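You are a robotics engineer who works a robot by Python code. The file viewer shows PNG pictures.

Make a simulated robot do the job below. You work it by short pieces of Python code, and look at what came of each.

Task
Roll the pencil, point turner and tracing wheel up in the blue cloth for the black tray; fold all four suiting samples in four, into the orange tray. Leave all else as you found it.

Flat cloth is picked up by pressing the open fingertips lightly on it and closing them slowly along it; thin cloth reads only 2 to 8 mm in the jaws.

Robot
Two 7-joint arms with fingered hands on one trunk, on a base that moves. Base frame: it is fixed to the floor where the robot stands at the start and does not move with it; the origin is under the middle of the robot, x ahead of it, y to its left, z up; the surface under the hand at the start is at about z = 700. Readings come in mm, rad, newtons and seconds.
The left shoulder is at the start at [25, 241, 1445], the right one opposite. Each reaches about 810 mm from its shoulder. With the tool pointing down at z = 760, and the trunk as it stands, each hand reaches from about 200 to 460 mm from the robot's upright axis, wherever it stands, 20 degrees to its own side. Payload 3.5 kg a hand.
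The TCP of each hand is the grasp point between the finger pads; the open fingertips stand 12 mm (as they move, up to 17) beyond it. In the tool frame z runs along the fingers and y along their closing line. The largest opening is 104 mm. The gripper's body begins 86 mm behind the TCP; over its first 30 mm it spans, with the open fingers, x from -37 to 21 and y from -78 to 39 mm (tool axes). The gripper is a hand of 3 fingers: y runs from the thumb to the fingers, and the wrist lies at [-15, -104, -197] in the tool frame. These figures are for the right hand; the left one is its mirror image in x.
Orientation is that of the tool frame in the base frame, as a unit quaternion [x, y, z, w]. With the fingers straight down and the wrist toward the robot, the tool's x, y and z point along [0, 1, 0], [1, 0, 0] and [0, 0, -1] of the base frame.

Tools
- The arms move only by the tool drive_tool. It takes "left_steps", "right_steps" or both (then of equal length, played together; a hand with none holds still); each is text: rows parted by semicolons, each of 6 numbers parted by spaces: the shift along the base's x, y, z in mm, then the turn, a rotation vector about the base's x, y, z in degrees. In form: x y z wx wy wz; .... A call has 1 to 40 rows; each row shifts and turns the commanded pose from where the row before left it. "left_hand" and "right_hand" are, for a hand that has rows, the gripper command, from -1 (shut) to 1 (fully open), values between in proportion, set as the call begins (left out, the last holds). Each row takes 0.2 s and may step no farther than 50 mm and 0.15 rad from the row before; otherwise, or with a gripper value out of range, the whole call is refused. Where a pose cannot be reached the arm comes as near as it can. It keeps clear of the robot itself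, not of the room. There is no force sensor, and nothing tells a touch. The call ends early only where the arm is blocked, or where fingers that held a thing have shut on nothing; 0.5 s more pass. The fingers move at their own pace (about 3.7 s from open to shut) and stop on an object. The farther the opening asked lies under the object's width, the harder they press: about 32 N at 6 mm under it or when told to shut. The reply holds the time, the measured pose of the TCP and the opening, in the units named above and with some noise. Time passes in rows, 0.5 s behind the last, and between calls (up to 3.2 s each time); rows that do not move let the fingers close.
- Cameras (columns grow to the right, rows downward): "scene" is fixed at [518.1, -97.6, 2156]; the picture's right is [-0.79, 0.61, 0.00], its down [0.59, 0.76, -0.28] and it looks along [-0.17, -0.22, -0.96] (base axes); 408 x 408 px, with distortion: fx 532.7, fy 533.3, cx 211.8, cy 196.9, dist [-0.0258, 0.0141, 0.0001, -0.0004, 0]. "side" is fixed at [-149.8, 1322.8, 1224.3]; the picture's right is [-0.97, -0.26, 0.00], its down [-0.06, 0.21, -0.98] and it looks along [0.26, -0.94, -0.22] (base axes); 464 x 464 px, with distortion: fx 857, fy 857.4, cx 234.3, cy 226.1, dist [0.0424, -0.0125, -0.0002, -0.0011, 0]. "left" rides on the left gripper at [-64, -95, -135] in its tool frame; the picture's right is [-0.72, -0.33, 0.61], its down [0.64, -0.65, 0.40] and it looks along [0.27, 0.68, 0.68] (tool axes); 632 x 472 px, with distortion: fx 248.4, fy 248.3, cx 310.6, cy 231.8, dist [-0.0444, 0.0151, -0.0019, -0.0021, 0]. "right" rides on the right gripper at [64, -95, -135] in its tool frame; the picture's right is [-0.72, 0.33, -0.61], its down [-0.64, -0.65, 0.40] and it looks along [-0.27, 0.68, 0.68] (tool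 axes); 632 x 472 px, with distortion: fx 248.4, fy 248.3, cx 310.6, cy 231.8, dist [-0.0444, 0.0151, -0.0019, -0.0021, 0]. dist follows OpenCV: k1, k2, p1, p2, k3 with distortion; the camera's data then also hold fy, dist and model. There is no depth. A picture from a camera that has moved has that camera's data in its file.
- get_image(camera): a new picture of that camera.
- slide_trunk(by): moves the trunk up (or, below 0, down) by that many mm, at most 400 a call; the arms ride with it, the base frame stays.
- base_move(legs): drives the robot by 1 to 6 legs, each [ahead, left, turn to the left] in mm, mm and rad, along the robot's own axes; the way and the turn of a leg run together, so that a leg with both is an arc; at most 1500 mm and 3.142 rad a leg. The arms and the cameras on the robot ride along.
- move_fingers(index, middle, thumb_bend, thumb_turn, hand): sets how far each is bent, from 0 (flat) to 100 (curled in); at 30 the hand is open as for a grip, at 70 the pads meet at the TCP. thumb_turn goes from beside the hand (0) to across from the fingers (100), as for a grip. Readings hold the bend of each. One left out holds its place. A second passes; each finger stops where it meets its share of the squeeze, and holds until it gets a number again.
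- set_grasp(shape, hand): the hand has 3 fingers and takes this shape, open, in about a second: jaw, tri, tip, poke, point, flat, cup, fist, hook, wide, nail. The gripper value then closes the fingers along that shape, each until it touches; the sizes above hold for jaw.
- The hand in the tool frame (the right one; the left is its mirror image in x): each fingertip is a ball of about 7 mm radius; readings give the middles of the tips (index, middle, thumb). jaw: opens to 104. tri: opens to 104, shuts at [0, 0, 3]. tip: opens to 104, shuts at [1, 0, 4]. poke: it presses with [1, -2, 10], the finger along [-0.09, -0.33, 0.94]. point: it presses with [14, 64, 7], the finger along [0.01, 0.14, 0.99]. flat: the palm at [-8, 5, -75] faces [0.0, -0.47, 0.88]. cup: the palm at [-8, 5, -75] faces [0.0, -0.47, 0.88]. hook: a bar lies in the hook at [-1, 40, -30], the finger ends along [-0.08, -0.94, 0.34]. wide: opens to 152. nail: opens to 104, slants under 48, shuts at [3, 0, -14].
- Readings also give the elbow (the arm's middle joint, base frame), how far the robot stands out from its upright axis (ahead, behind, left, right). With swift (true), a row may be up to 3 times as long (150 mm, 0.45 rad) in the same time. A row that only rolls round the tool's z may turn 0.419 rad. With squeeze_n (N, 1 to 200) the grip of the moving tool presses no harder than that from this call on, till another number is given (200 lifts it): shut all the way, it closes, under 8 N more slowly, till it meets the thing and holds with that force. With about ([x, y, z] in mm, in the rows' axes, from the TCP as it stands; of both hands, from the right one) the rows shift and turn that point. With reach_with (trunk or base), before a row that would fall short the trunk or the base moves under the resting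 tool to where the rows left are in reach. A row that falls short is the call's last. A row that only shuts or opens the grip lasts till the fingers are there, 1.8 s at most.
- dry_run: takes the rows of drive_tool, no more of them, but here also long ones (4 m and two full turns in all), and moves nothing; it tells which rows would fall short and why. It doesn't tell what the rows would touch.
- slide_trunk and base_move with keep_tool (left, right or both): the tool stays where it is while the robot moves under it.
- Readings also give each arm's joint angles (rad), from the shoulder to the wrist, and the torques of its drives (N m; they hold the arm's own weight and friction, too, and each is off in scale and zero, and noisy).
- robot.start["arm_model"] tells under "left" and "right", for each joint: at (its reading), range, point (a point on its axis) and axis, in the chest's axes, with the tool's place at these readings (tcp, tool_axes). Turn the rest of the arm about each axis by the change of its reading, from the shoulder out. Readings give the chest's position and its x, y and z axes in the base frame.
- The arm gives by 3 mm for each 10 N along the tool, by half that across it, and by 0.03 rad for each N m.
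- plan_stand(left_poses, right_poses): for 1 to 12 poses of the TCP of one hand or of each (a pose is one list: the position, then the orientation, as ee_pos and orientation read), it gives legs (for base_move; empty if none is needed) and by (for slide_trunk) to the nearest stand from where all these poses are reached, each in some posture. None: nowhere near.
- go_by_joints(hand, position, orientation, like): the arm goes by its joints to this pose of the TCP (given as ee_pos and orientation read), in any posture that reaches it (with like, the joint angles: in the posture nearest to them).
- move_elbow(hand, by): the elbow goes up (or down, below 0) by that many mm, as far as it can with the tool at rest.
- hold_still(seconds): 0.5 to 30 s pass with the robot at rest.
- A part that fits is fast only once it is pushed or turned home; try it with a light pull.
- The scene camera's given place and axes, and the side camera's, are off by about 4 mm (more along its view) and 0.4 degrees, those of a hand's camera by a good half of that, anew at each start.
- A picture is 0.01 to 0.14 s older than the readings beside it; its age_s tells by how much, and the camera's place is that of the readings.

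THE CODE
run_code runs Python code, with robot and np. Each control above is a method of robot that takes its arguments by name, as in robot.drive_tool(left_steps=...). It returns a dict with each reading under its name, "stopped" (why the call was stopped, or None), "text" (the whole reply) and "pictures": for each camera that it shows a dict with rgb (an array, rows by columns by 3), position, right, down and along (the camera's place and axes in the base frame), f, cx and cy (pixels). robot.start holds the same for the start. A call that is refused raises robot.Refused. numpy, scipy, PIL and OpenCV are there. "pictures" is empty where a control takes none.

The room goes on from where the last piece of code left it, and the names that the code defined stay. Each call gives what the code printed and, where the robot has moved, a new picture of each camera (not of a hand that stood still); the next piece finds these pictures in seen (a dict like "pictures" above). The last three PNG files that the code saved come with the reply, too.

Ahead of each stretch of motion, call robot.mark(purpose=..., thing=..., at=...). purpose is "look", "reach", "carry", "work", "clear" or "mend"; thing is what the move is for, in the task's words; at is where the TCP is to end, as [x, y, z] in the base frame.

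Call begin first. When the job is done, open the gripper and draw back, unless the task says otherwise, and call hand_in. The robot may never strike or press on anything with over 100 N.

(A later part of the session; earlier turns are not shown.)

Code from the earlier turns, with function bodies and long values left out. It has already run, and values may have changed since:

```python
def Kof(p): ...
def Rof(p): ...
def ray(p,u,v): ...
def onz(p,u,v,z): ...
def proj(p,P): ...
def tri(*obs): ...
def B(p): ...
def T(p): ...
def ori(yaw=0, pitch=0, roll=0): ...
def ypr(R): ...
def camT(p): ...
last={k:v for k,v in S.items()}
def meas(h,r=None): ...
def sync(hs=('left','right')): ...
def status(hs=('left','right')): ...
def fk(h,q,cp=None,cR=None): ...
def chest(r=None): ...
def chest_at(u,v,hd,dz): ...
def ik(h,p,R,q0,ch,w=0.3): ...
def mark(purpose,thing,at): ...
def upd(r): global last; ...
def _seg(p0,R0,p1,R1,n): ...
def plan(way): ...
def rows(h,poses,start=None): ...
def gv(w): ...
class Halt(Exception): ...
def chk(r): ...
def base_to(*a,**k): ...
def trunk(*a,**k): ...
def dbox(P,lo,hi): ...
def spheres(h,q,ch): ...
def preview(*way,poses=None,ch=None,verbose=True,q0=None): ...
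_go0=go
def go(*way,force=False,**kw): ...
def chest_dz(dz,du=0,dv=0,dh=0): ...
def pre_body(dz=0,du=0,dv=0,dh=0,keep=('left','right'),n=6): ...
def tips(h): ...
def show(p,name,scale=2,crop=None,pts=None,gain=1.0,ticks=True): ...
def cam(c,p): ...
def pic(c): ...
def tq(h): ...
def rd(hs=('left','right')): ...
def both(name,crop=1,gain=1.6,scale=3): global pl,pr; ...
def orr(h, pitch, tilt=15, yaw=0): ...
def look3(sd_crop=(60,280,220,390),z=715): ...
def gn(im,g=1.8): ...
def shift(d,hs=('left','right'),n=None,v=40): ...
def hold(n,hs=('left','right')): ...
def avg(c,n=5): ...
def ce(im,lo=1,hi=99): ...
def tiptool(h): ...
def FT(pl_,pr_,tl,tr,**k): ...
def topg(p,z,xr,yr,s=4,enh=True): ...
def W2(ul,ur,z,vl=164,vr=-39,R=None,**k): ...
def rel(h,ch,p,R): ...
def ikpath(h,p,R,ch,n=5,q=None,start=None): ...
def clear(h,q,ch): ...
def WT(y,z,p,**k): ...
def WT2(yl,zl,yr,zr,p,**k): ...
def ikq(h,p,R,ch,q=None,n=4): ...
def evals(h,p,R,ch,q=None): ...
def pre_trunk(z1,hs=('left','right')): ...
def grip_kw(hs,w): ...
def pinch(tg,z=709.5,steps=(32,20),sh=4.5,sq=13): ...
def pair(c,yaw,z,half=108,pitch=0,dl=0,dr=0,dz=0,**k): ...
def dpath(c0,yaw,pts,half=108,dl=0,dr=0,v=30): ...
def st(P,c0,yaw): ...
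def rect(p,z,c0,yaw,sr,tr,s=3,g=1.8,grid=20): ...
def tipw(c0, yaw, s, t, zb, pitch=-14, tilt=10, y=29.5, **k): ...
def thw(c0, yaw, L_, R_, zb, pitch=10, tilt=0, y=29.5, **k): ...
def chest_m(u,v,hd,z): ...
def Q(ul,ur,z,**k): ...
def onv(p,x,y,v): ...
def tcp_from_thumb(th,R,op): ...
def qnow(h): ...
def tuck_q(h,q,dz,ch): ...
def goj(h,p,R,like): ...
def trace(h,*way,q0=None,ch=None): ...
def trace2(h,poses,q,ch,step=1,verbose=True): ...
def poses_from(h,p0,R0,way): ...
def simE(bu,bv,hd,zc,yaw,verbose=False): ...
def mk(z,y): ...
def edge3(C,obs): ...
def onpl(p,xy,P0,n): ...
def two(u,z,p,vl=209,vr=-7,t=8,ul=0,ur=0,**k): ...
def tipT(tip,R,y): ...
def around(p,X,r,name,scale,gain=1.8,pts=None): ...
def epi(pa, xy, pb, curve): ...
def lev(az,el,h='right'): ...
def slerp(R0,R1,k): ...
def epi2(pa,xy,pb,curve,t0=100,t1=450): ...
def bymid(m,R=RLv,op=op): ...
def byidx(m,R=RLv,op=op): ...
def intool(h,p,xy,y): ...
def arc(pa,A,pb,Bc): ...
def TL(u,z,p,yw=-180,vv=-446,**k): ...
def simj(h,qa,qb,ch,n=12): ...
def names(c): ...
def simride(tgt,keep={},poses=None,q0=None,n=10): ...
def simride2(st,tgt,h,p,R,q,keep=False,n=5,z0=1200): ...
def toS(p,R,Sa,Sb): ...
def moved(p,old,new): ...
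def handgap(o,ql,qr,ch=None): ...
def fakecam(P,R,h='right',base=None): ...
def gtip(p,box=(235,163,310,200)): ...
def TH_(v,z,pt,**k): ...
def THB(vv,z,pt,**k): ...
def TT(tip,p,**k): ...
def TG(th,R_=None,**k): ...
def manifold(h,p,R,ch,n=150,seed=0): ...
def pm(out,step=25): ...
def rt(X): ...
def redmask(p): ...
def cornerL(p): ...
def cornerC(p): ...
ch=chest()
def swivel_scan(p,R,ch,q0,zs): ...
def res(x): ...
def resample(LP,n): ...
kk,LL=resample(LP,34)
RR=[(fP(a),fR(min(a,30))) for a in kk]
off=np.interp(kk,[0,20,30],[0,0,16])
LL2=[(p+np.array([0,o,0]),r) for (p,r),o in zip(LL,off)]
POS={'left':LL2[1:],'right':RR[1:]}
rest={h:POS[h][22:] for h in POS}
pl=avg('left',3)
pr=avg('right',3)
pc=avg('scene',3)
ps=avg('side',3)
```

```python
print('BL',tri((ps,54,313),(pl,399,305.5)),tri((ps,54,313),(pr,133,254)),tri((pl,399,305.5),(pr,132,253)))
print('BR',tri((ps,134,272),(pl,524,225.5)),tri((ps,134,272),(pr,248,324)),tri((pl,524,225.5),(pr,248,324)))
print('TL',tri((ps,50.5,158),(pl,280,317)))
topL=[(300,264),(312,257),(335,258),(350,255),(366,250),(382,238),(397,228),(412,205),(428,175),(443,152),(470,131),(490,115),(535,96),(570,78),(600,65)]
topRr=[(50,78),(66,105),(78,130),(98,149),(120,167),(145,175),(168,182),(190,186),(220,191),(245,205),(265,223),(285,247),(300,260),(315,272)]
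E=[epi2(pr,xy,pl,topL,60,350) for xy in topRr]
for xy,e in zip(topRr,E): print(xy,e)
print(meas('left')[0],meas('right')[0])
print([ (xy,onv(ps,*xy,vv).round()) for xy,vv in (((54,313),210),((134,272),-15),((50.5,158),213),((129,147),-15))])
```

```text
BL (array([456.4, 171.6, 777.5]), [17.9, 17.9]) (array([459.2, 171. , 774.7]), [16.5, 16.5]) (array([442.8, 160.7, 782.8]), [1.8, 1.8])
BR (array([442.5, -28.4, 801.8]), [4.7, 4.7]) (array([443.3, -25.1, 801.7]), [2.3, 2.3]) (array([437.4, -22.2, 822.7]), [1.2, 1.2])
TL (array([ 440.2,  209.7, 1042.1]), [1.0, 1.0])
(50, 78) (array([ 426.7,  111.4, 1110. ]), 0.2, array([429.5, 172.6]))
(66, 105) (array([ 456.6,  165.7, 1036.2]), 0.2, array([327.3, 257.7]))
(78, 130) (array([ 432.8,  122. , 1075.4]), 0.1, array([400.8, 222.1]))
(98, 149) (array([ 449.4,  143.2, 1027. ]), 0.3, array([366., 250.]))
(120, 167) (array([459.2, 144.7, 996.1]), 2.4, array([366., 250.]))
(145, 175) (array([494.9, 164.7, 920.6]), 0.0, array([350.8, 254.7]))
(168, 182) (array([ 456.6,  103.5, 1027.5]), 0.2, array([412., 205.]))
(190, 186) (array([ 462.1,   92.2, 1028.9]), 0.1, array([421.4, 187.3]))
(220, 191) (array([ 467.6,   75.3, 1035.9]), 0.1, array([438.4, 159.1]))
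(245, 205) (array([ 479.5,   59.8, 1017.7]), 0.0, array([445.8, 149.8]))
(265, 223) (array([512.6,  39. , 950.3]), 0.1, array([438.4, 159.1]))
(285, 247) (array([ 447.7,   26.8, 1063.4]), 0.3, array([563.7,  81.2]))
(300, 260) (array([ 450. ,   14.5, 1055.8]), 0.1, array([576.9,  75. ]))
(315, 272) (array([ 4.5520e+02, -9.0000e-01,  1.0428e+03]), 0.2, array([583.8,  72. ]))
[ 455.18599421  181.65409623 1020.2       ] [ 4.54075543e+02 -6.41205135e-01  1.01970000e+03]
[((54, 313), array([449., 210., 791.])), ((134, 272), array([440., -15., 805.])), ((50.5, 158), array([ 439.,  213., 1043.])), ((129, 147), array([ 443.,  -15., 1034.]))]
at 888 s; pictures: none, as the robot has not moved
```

```python
VL,VR=202,9
def TW(u,z,p,**k): 
    k.setdefault('vl',VL); k.setdefault('vr',VR); return two(u,z,p,**k)
lay=[TW(490,975,-8,v=20),TW(502,940,-6,v=16),TW(490,916,-6,v=14),TW(464,902,-6,v=14),TW(425,882,-8,v=16),TW(362,854,-11,v=18),TW(314,828,-13,v=18),TW(301,801,-14,v=14)]
ret=[TW(317,799,-15,v=14),TW(339,795,-16,v=14),TW(372,779,-18,v=14),TW(404,757,-22,v=14),TW(428,740,-26,v=12),TW(441,728,-28,v=10)]
def both(way,ql,qr,step=2):
    o=plan(way)
    for i,(a,b) in enumerate(zip(o['left'],o['right'])):
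        ql,el,pL=ik('left',*a,ql,ch); qr,er,pR=ik('right',*b,qr,ch)
        if i%step==0: print(a[0].round(),ql.round(2),round(el,1),pL[3].round(),'| R',round(er,1),pR[3].round(),clear('right',qr,ch))
both(lay+ret,qnow('left'),qnow('right'))
o=plan(lay+ret); print(len(o['left'])); print(robot.dry_run(**{h+'_steps':rows(h,o[h][:40]) for h in o})['text'])
```

```text
[ 464.  186. 1009.] [ 2.29  0.62 -2.27  1.88 -1.69  0.94 -1.58] 0.0 [ 291.  465. 1324.] | R 0.0 [ 194. -229. 1238.] (118, 'otray', 5)
[481. 197. 986.] [ 2.22  0.64 -2.28  1.85 -1.79  0.9  -1.56] 0.0 [ 297.  470. 1307.] | R 0.0 [ 200. -219. 1224.] (115, 'otray', 5)
[494. 202. 963.] [ 2.16  0.65 -2.29  1.83 -1.89  0.87 -1.53] 0.0 [ 303.  470. 1291.] | R 0.0 [ 204. -212. 1209.] (111, 'otray', 5)
[502. 202. 940.] [ 2.09  0.64 -2.29  1.8  -1.99  0.84 -1.47] 0.0 [ 310.  465. 1277.] | R 0.0 [ 205. -208. 1194.] (106, 'otray', 5)
[490. 202. 916.] [ 2.05  0.63 -2.32  1.83 -2.08  0.83 -1.37] 0.0 [ 313.  463. 1267.] | R 0.0 [ 202. -215. 1180.] (93, 'otray', 5)
[473. 202. 907.] [ 2.07  0.62 -2.36  1.9  -2.15  0.83 -1.27] 0.0 [ 313.  461. 1270.] | R 0.0 [ 197. -226. 1175.] (81, 'otray', 5)
[451. 202. 895.] [ 2.06  0.62 -2.38  1.97 -2.21  0.85 -1.18] 0.0 [ 313.  461. 1267.] | R 0.0 [ 191. -237. 1170.] (69, 'otray', 5)
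[425. 202. 882.] [ 2.03  0.63 -2.38  2.04 -2.27  0.89 -1.11] 0.0 [ 315.  463. 1260.] | R 0.0 [ 185. -248. 1164.] (57, 'otray', 5)
[394. 202. 868.] [ 1.99  0.63 -2.39  2.12 -2.33  0.94 -1.02] 0.0 [ 317.  463. 1251.] | R 0.0 [ 177. -259. 1156.] (43, 'otray', 5)
[362. 202. 854.] [ 1.95  0.62 -2.39  2.19 -2.39  0.99 -0.94] 0.0 [ 319.  460. 1240.] | R 0.0 [ 170. -268. 1148.] (31, 'otray', 5)
[338. 202. 841.] [ 1.9   0.61 -2.39  2.23 -2.45  1.03 -0.87] 0.0 [ 322.  457. 1228.] | R 0.0 [ 164. -274. 1139.] (21, 'otray', 5)
[314. 202. 828.] [ 1.85  0.59 -2.4   2.27 -2.5   1.07 -0.8 ] 0.0 [ 325.  452. 1215.] | R 0.0 [ 157. -280. 1129.] (13, 'otray', 5)
[305. 202. 810.] [ 1.79  0.58 -2.4   2.25 -2.55  1.08 -0.77] 0.0 [ 326.  448. 1199.] | R 0.0 [ 154. -279. 1117.] (10, 'otray', 5)
[309. 202. 800.] [ 1.76  0.59 -2.39  2.21 -2.55  1.05 -0.8 ] 0.0 [ 326.  449. 1191.] | R 0.0 [ 155. -275. 1111.] (13, 'otray', 5)
[328. 202. 797.] [ 1.75  0.6  -2.37  2.14 -2.49  0.99 -0.89] 0.0 [ 324.  455. 1190.] | R 0.0 [ 161. -267. 1111.] (22, 'otray', 5)
[350. 202. 790.] [ 1.74  0.61 -2.35  2.04 -2.42  0.92 -1.  ] 0.0 [ 323.  456. 1187.] | R 0.0 [ 168. -254. 1109.] (34, 'otray', 5)
[372. 202. 779.] [ 1.71  0.6  -2.33  1.92 -2.34  0.84 -1.1 ] 0.0 [ 324.  454. 1181.] | R 0.0 [ 176. -238. 1104.] (50, 'otray', 5)
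[393. 202. 764.] [ 1.68  0.58 -2.32  1.77 -2.2   0.75 -1.25] 0.0 [ 326.  445. 1173.] | R 0.0 [ 183. -215. 1095.] (69, 'shelf', 5)
[412. 202. 751.] [ 1.65  0.54 -2.31  1.62 -2.03  0.68 -1.43] 0.0 [ 328.  435. 1164.] | R 0.0 [ 189. -188. 1085.] (94, 'shelf', 5)
[428. 202. 740.] [ 1.62  0.5  -2.3   1.48 -1.84  0.64 -1.63] 0.0 [ 329.  424. 1155.] | R 0.0 [ 194. -153. 1075.] (83, 'table', 14)
[441. 202. 728.] [ 1.57  0.46 -2.29  1.34 -1.67  0.62 -1.81] 0.0 [ 329.  412. 1143.] | R 0.0 [ 195.  -98. 1067.] (69, 'table', 14)
41
every row is in reach
left fingertips at the last pose, as now bent (base frame): [[466.0, 114.0, 728.0], [464.0, 130.0, 729.0], [459.0, 121.0, 733.0]]
right fingertips at the last pose, as now bent (base frame): [[430.0, -67.0, 730.0], [423.0, -80.0, 731.0], [420.0, -71.0, 735.0]]
at 888 s; pictures: scene, side
```

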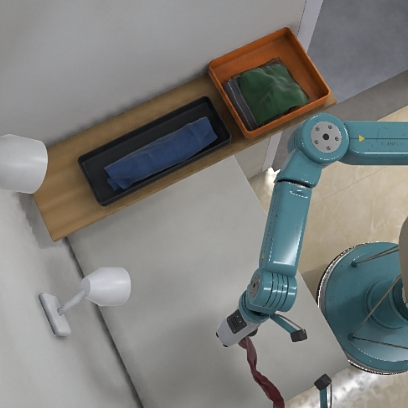

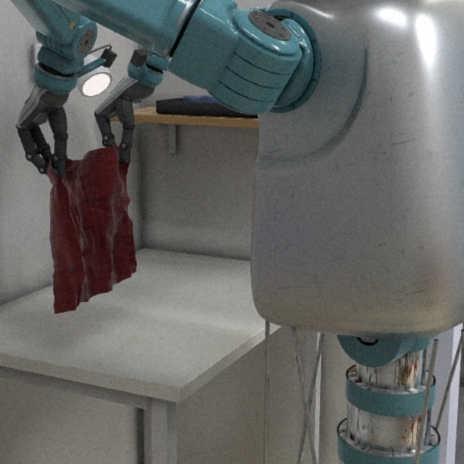

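```python
mark('work','red suiting sample',(492,VL,965))
go(TW(492,965,-7,v=14)); status(['left','right'])
upd(robot.move_elbow(hand='right',by=-190)); status(['right'])
lay=[TW(502,938,-6,v=15),TW(490,916,-6,v=13),TW(464,902,-6,v=15),TW(425,882,-8,v=16),TW(362,854,-11,v=18),TW(314,828,-13,v=18),TW(301,801,-14,v=15)]
both(lay+ret,qnow('left'),qnow('right'),3)
ps=avg('side',3); pl=avg('left',3); around(ps,(490,100,860),110,'s.png',4,2.0); show(pl,'l.png',3,(270,40,632,330),gain=1.9)
```

```text
left pos [492.4 202.4 965.3] ypr [-0.3 -7.2 -8. ] err [0.4 0.4 0.3] w 0.0 elbow [ 304.  479. 1278.] q [ 2.1   0.69 -2.2   1.84 -1.92  0.93 -1.56]
right pos [490.7   6.5 965.9] ypr [-0.2 -6.3  8.1] err [-1.3 -2.5  0.9] w 0.0 elbow [ 201. -218. 1217.] q [ 1.79  0.25 -1.8   1.33  1.32 -0.96  1.04]
t 889.1 base [-85. 151.] -13.6 chest [ -41.  136. 1200.] stopped None
right pos [490.5   6.4 966.3] ypr [-0.3 -6.4  8.1] err [-1.5 -2.6  1.3] w 0.0 elbow [ 174. -103. 1031.] q [ 1.02 -0.16 -0.42  1.33  0.22 -1.64  0.35]
t 891.3 base [-85. 151.] -13.6 chest [ -41.  136. 1200.] stopped None
[497. 202. 952.] [ 2.07  0.68 -2.2   1.82 -1.97  0.92 -1.52] 0.0 [ 307.  476. 1270.] | R 0.0 [ 174. -102. 1030.] (131, 'lamp', 13)
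[490. 202. 916.] [ 2.    0.66 -2.24  1.83 -2.1   0.88 -1.41] 0.0 [ 313.  471. 1255.] | R 0.0 [ 161. -114. 1012.] (146, 'lamp', 13)
[451. 202. 895.] [ 2.01  0.66 -2.31  1.97 -2.22  0.9  -1.23] 0.0 [ 313.  470. 1255.] | R 0.0 [ 132. -121.  981.] (166, 'shelf', 5)
[409. 202. 875.] [ 1.96  0.67 -2.32  2.08 -2.3   0.96 -1.11] 0.0 [ 314.  472. 1243.] | R 0.0 [ 108. -146.  963.] (148, 'shelf', 5)
[362. 202. 854.] [ 1.9   0.66 -2.33  2.19 -2.39  1.03 -0.99] 0.0 [ 317.  470. 1227.] | R 0.0 [  81. -172.  950.] (130, 'shelf', 5)
[326. 202. 834.] [ 1.83  0.64 -2.33  2.25 -2.47  1.09 -0.89] 0.0 [ 321.  465. 1209.] | R 0.0 [  58. -189.  941.] (119, 'shelf', 5)
[301. 202. 801.] [ 1.71  0.61 -2.34  2.24 -2.57  1.11 -0.82] 0.0 [ 323.  457. 1179.] | R 0.0 [  33. -195.  932.] (119, 'shelf', 5)
[328. 202. 797.] [ 1.7   0.64 -2.3   2.14 -2.49  1.03 -0.95] 0.0 [ 320.  465. 1179.] | R 0.0 [  52. -178.  935.] (132, 'shelf', 5)
[361. 202. 784.] [ 1.68  0.65 -2.27  1.98 -2.38  0.92 -1.1 ] 0.0 [ 320.  465. 1172.] | R 0.0 [  75. -157.  942.] (133, 'table', 14)
[393. 202. 764.] [ 1.63  0.61 -2.24  1.77 -2.21  0.8  -1.3 ] 0.0 [ 322.  455. 1162.] | R 0.0 [ 105. -138.  959.] (111, 'table', 14)
[420. 202. 746.] [ 1.59  0.56 -2.22  1.55 -1.97  0.71 -1.56] 0.0 [ 325.  439. 1149.] | R 0.0 [ 141. -122.  990.] (89, 'table', 14)
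[441. 202. 728.] [ 1.53  0.49 -2.2   1.34 -1.73  0.68 -1.82] 0.0 [ 326.  420. 1133.] | R 0.0 [ 180.  -82. 1041.] (69, 'table', 14)
at 891 s; pictures: scene, right, left, side, s.png, l.png
```

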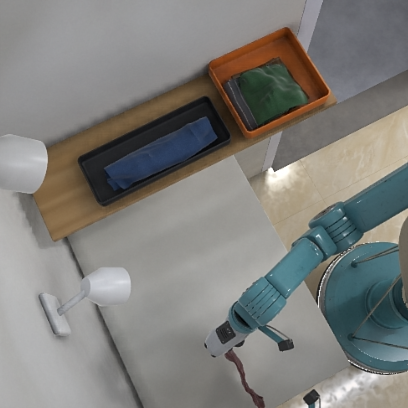

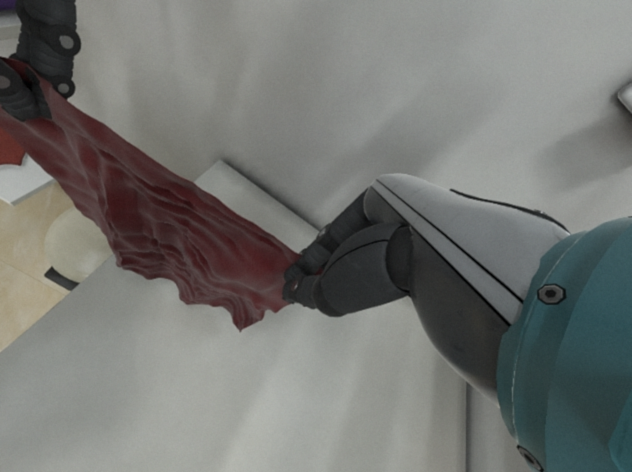

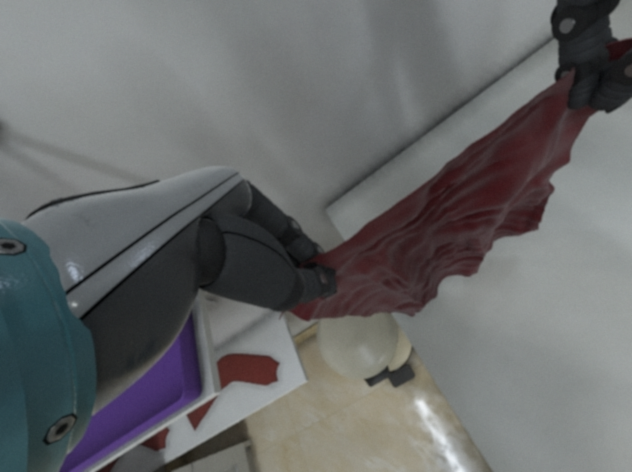

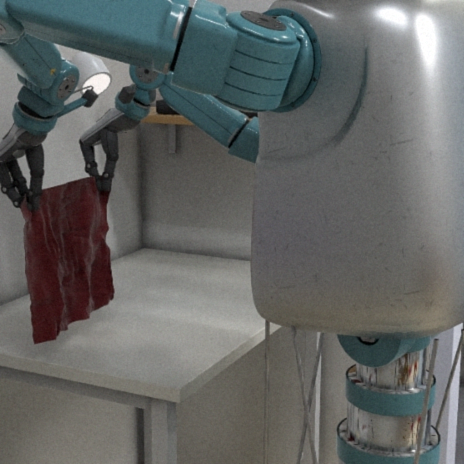

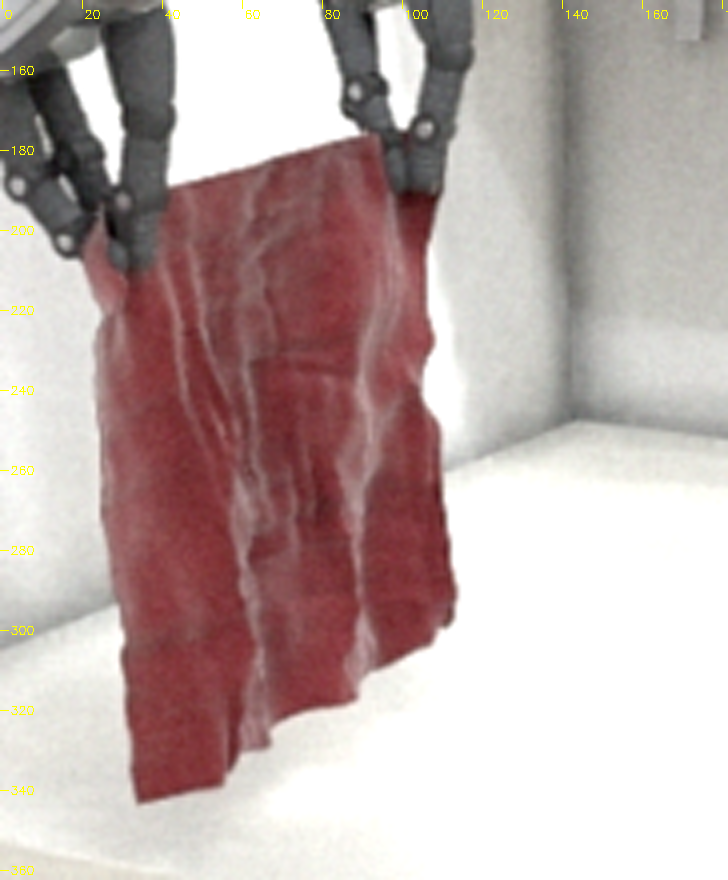

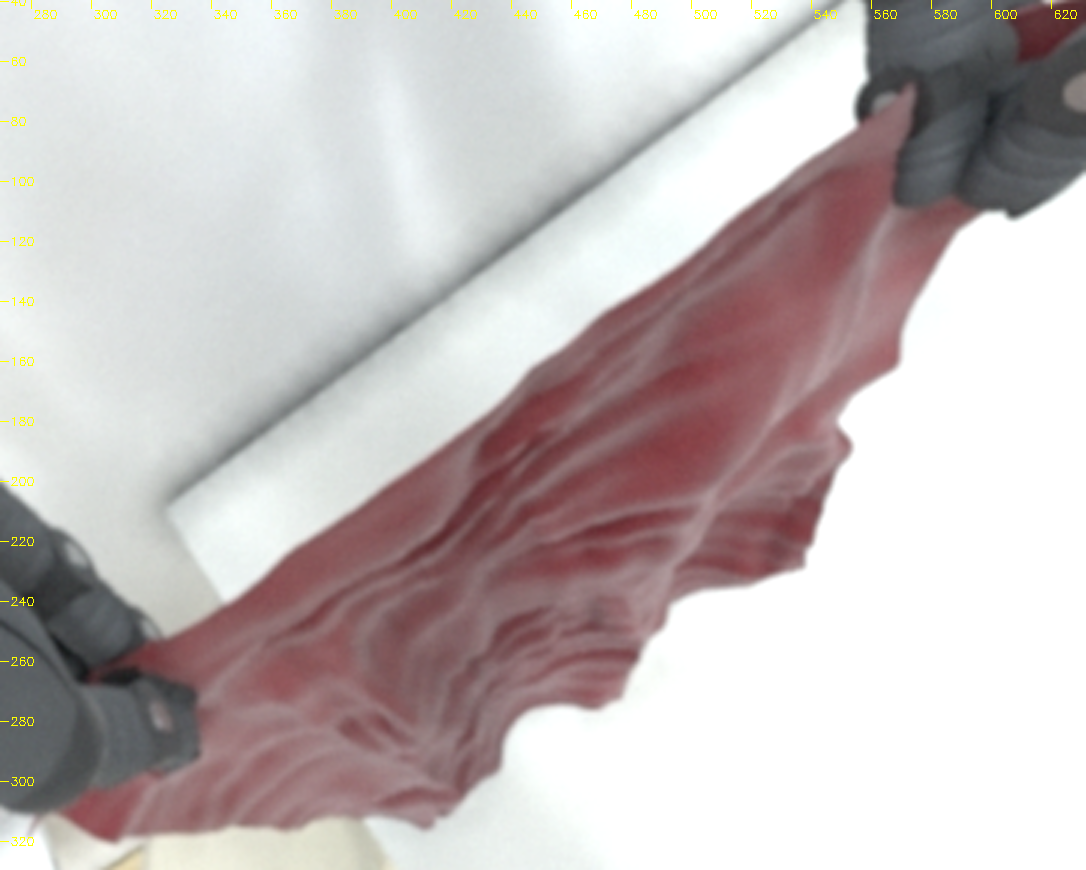

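```python
pr=avg('right',4); pl=avg('left',4); ps=avg('side',4)
show(pr,'r.png',9,(250,220,360,325),gain=2.6); show(pl,'l.png',8,(520,10,632,140),gain=2.4); show(ps,'s.png',14,(75,155,125,210),gain=2.2)
print(np.round(last['right_fingertips'],1),np.round(last['left_fingertips'],1)); print({k:v for k,v in last.items() if 'bend' in k or 'finger' in k})
```

```text
[[  4.9   3.6   3.7]
 [-10.3  -0.5   3.3]
 [ -1.6  -5.9   2.9]] [[-4.9  5.3  5.2]
 [10.4  0.1  3.1]
 [ 0.2 -5.9  3.1]]
{'left_bend': [70.0, 72.0, 70.0, 100.0], 'left_fingertips': [[-4.9, 5.3, 5.2], [10.4, 0.1, 3.1], [0.2, -5.9, 3.1]], 'right_bend': [69.0, 72.0, 70.0, 100.0], 'right_fingertips': [[4.9, 3.6, 3.7], [-10.3, -0.5, 3.3], [-1.6, -5.9, 2.9]]}
at 891 s; pictures: r.png, l.png, s.png
```

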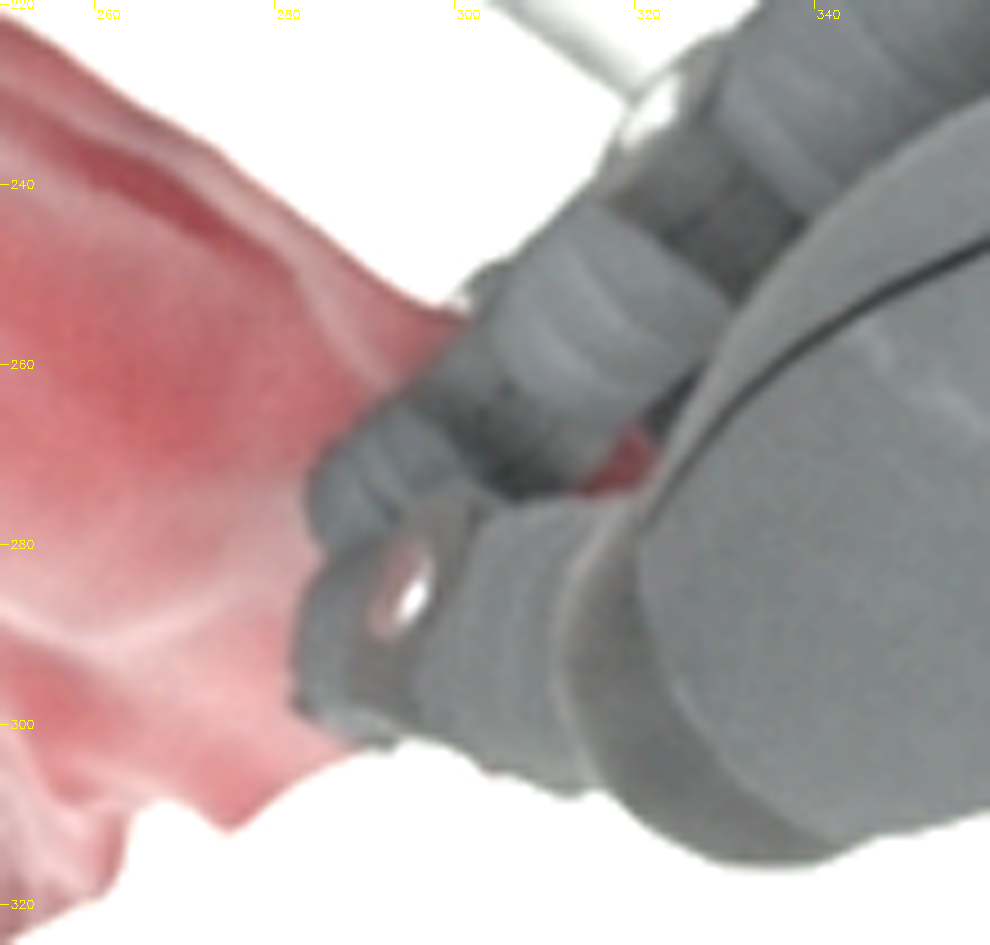

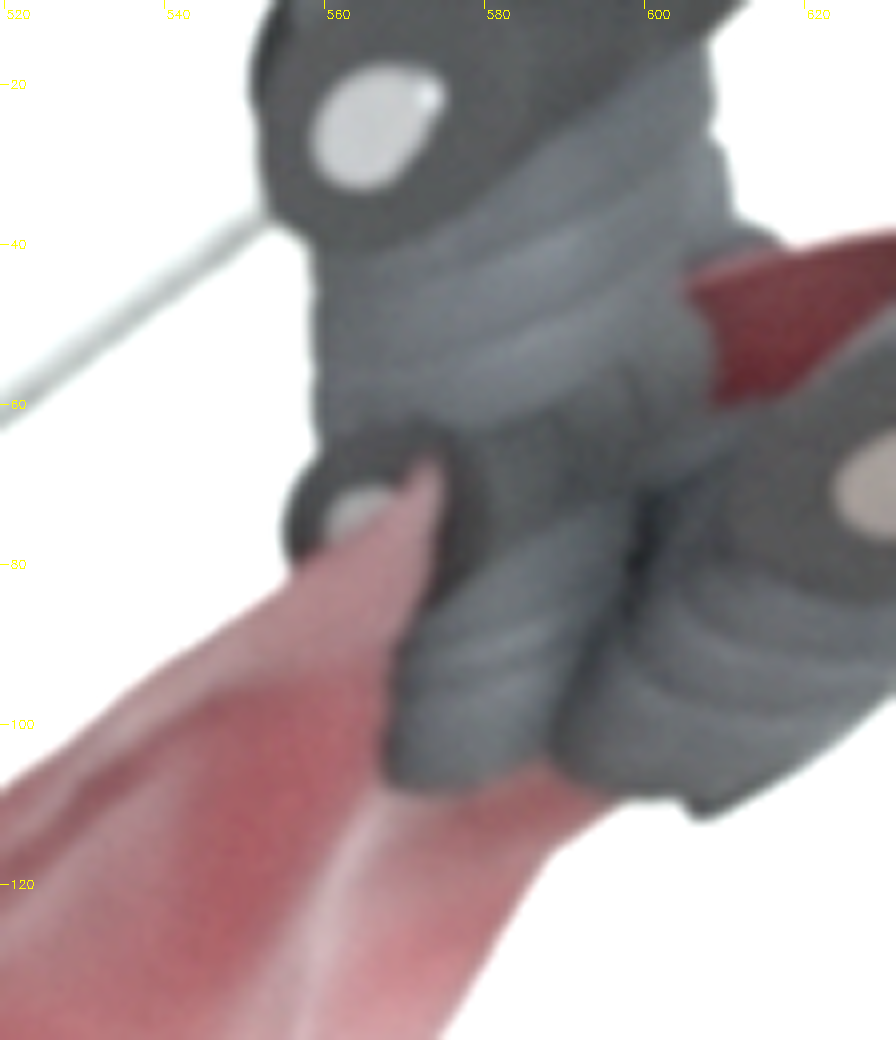

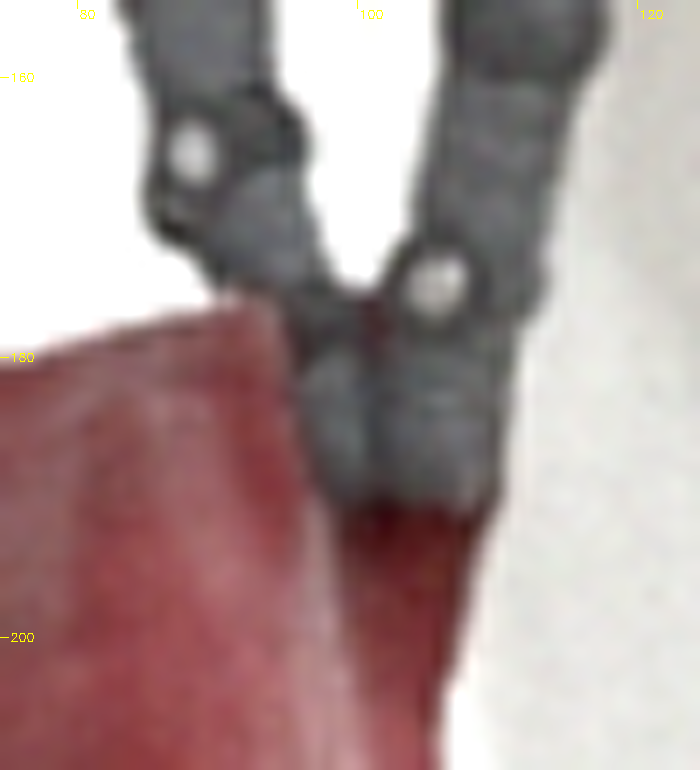

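```python
print(onv(ps,33.5,343,228).round(),onv(ps,112,299,-15).round())
VL,VR=202,14
def TW(u,z,p,zr=0,**k):
    k.setdefault('vl',VL); k.setdefault('vr',VR); d=two(u,z,p,**k); d['right']=(np.array(d['right'][0],float)+[0,0,zr],d['right'][1]); return d
lay=[TW(502,943,-6,zr=-5,v=13),TW(490,920,-6,zr=-8,v=13),TW(464,906,-6,zr=-8,v=15),TW(425,886,-8,zr=-8,v=16),TW(362,857,-11,zr=-6,v=18),TW(314,830,-13,zr=-4,v=18),TW(301,803,-14,zr=-2,v=15)]
preview(*lay)
mark('work','red suiting sample',(301,VL,803))
go(*lay); status(['left','right'])
pl=avg('left',3); pr=avg('right',3); pc=avg('scene',3); ps=avg('side',3)
around(ps,(400,100,760),90,'s.png',5,2.0); show(pl,'l.png',2,gain=1.6); show(pr,'r.png',2,gain=1.6)
```

```text
[478. 228. 742.] [490. -15. 746.]
left 21 rows; clearance (155, 'table', 14, 20) ik err 0.0 end elbow [ 323.  457. 1181.] q [ 1.72  0.62 -2.34  2.24 -2.57  1.12 -0.82] ext 304
right 21 rows; clearance (122, 'shelf', 5, 18) ik err 0.0 end elbow [  34. -190.  930.] q [ 0.52  0.27 -0.81  1.92  0.33 -1.58  0.73] ext 380
left pos [301.1 202.2 803.2] ypr [ -0.1 -14.1  -8.1] err [0.1 0.2 0.2] w 0.0 elbow [ 312.  479. 1154.] q [ 1.59  0.7  -2.2   2.24 -2.57  1.18 -0.95]
right pos [299.8  11.5 802. ] ypr [ -0.4 -13.6   7.8] err [-1.2 -2.5  1. ] w 0.0 elbow [  42. -210.  942.] q [ 0.58  0.33 -0.89  1.93  0.38 -1.55  0.82]
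t 896.1 base [-85. 151.] -13.6 chest [ -41.  136. 1200.] stopped None
at 896 s; pictures: scene, right, left, side, s.png, l.png, r.png
```

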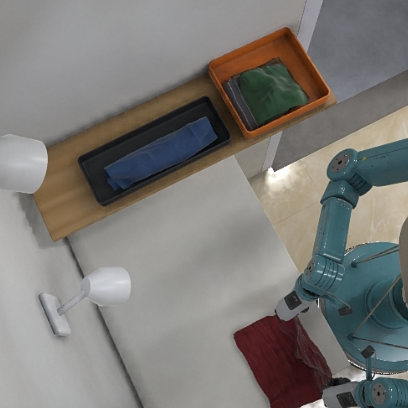

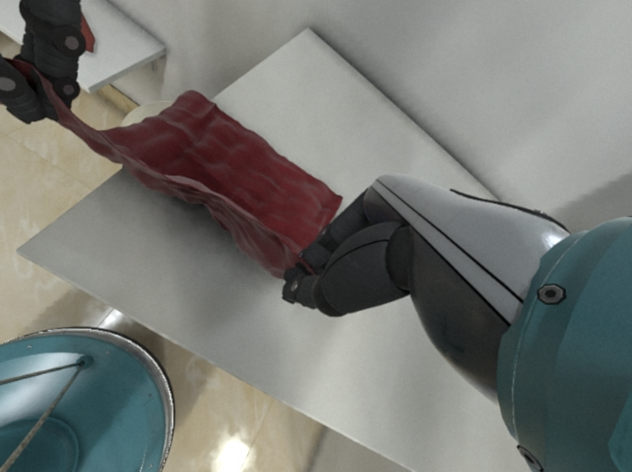

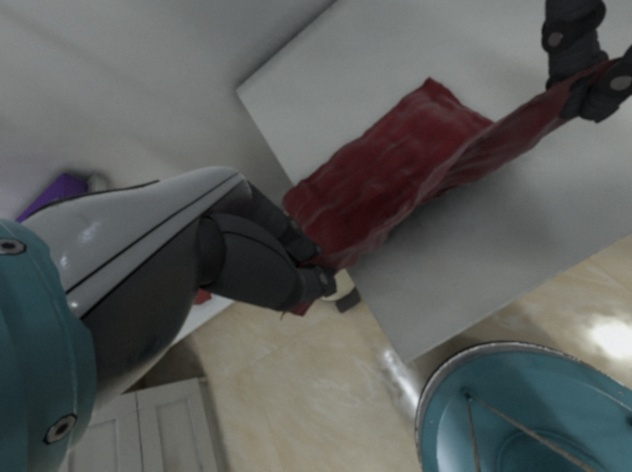

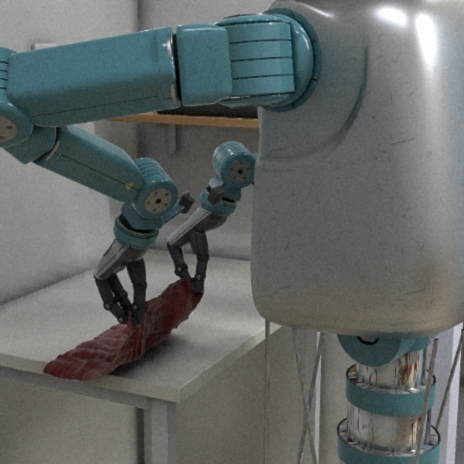

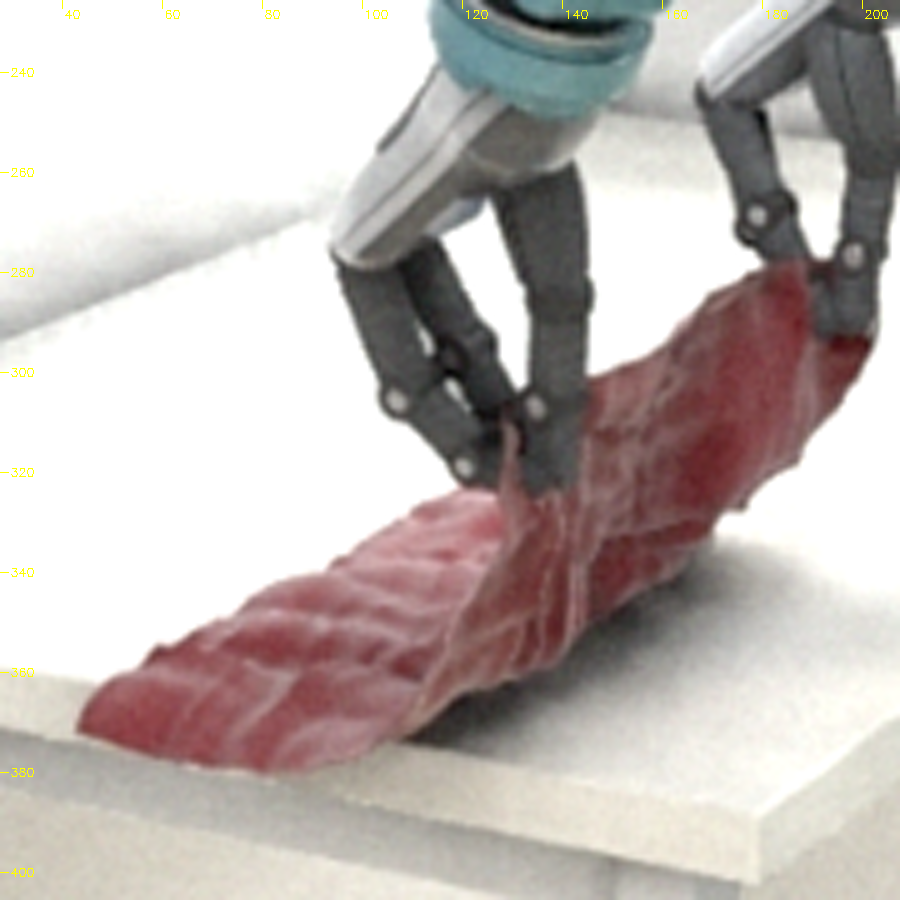

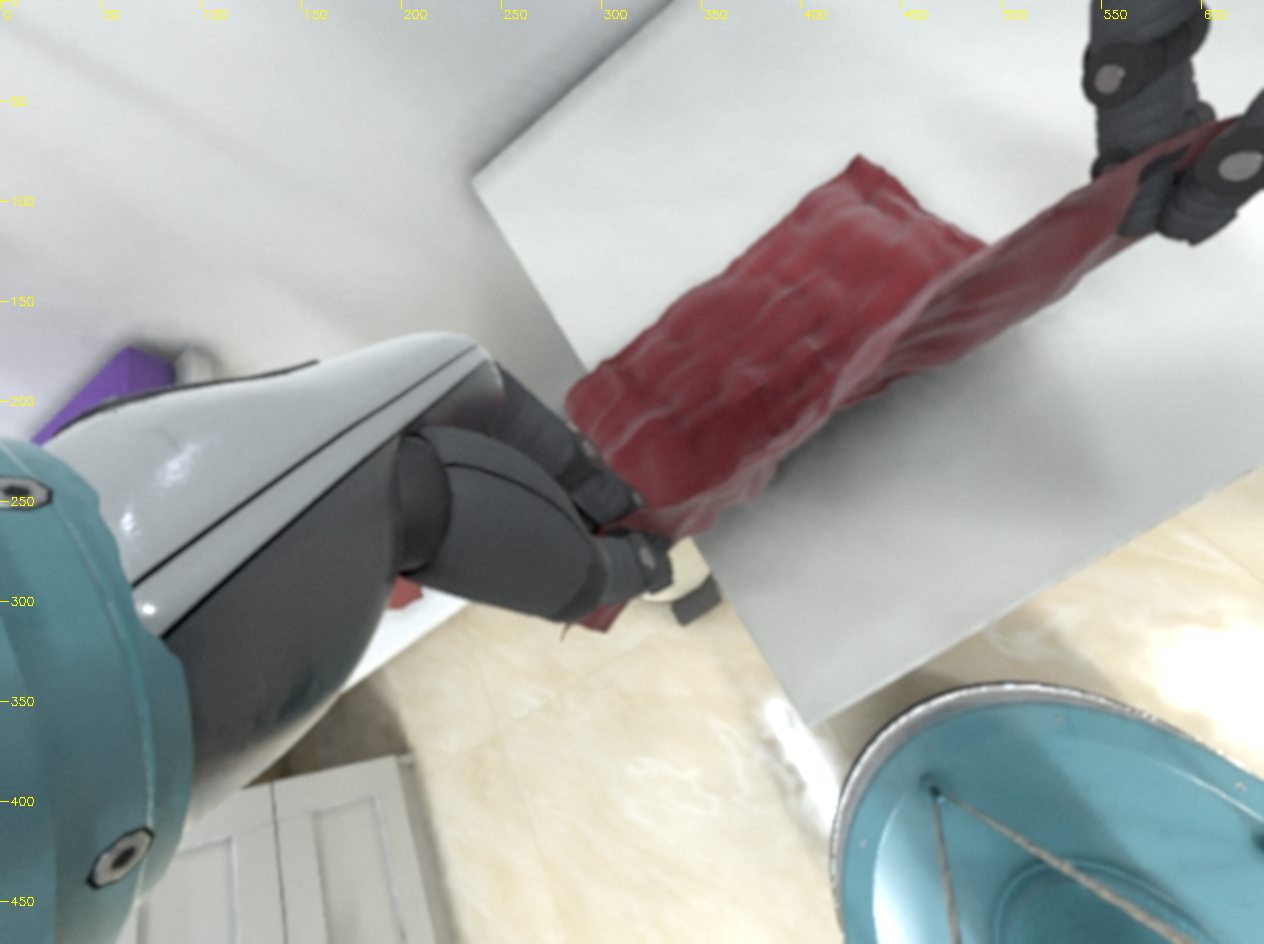

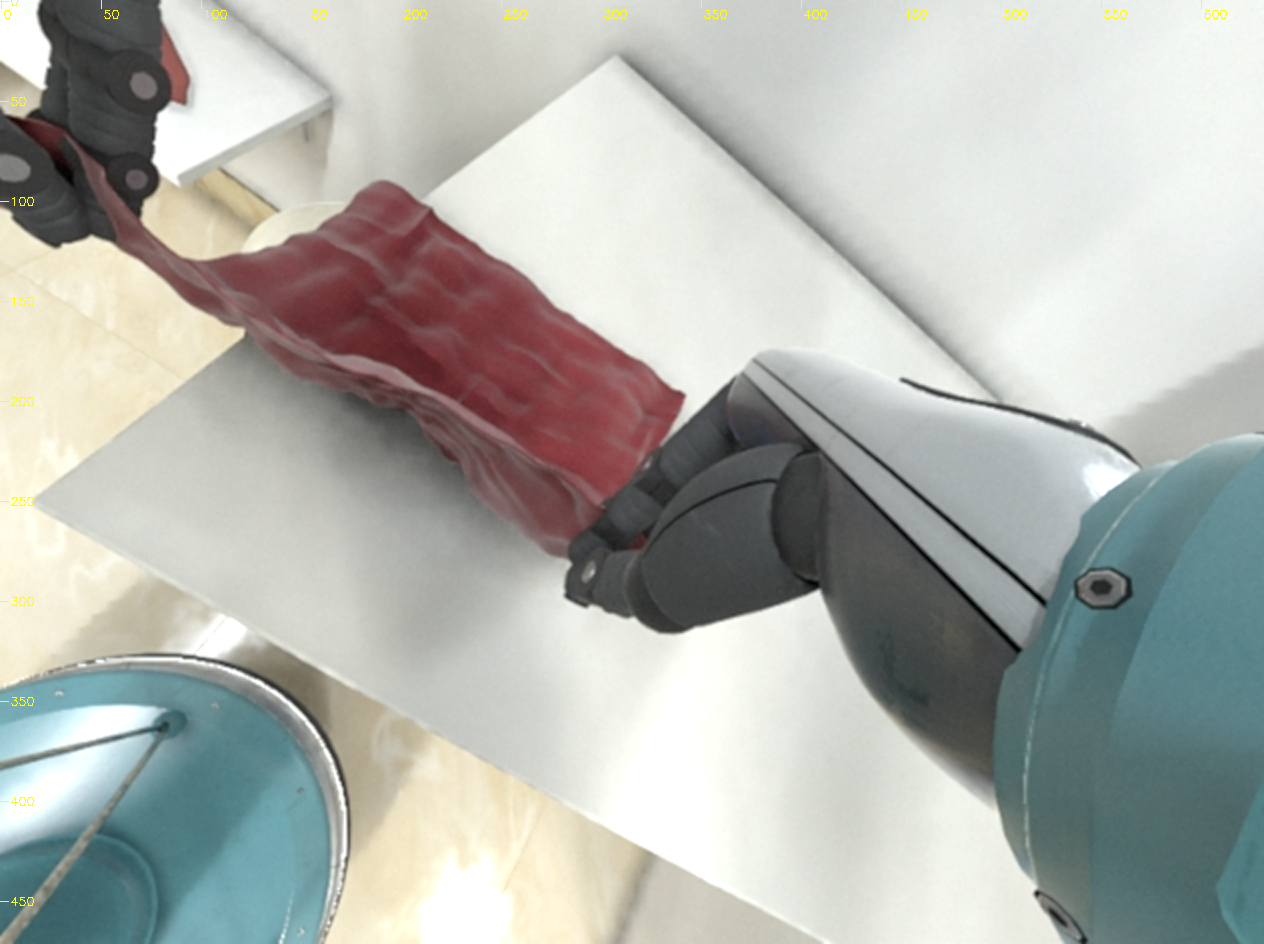

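```python
for xy in [(341.5,196),(310,174),(280,154),(258,132),(235,119),(215,103),(195,91),(184,92)]: print('R',xy,onz(pr,*xy,704).round())
for xy in [(429.5,77),(405,97),(365,132),(335,155),(300,181),(286,193)]: print('L',xy,onz(pl,*xy,704).round())
print('BR',tri((pr,341.5,196),(pl,429.5,77)),onz(pc,233,334,704).round())
print('BL',tri((ps,43,372),(pr,188,90.5)),tri((ps,43,372),(pl,283,200)))
for xy in [(445,88),(470,110),(490,121)]: print('right side',onz(pl,*xy,704).round())
print([onv(ps,*xy,228).round() for xy in [(43,372),(60,377),(85,380),(108,372),(120,352)]])
```

```text
R (341.5, 196) [471. -15. 704.]
R (310, 174) [467.  38. 704.]
R (280, 154) [463.  85. 704.]
R (258, 132) [470. 124. 704.]
R (235, 119) [464. 156. 704.]
R (215, 103) [465. 186. 704.]
R (195, 91) [461. 212. 704.]
R (184, 92) [450. 219. 704.]
L (429.5, 77) [470. -20. 704.]
L (405, 97) [469.  18. 704.]
L (365, 132) [463.  83. 704.]
L (335, 155) [463. 131. 704.]
L (300, 181) [464. 188. 704.]
L (286, 193) [463. 213. 704.]
BR (array([460.3, -12. , 715.6]), [0.1, 0.1]) [457. -15. 704.]
BL (array([464.8, 224.5, 692.9]), [0.2, 0.2]) (array([465. , 224.5, 693.1]), [0.0, 0.0])
right side [442. -19. 704.]
right side [397. -15. 704.]
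right side [371. -17. 704.]
[array([462., 228., 695.]), array([429., 228., 692.]), array([380., 228., 695.]), array([336., 228., 716.]), array([313., 228., 753.])]
at 896 s; pictures: none, as the robot has not moved
```

```python
VL,VR=199,10
ret=[TW(329,800,-15,v=14,vl=201,vr=13),TW(351,796,-16,v=14,vl=200,vr=12),TW(384,780,-18,v=14),TW(416,758,-22,v=14),TW(436,742,-25,v=12),TW(443,730,-27,v=8)]
preview(*ret)
mark('work','red suiting sample',(443,VL,730))
go(*ret); status(['left','right'])
pl=avg('left',3); pr=avg('right',3); pc=avg('scene',3); ps=avg('side',3)
around(ps,(400,100,740),90,'s.png',5,2.0); show(pl,'l.png',3,(260,20,632,380),gain=1.8); show(pr,'r.png',3,(0,40,372,400),gain=1.8)
```

```text
left 16 rows; clearance (73, 'table', 14, 15) ik err 0.0 end elbow [ 316.  435. 1111.] q [ 1.42  0.55 -2.    1.35 -1.87  0.8  -1.83] ext 489
right 16 rows; clearance (72, 'table', 14, 15) ik err 0.0 end elbow [ 178.  -90. 1038.] q [ 1.06 -0.17 -0.79  0.48  0.6  -1.14  0.33] ext 577
left pos [443.3 198.9 730.5] ypr [ -0.  -26.9  -7.9] err [ 0.3 -0.1  0.5] w 0.0 elbow [ 322.  426. 1125.] q [ 1.48  0.51 -2.12  1.34 -1.81  0.73 -1.8 ]
right pos [441.4   8.  732. ] ypr [  0.  -26.1   8.1] err [-1.6 -2.   2. ] w 0.0 elbow [ 174. -106. 1032.] q [ 1.05 -0.11 -0.93  0.58  0.71 -1.14  0.39]
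t 900.1 base [-85. 151.] -13.6 chest [ -42.  136. 1201.] stopped None
at 900 s; pictures: scene, right, left, side, s.png, l.png, r.png
```

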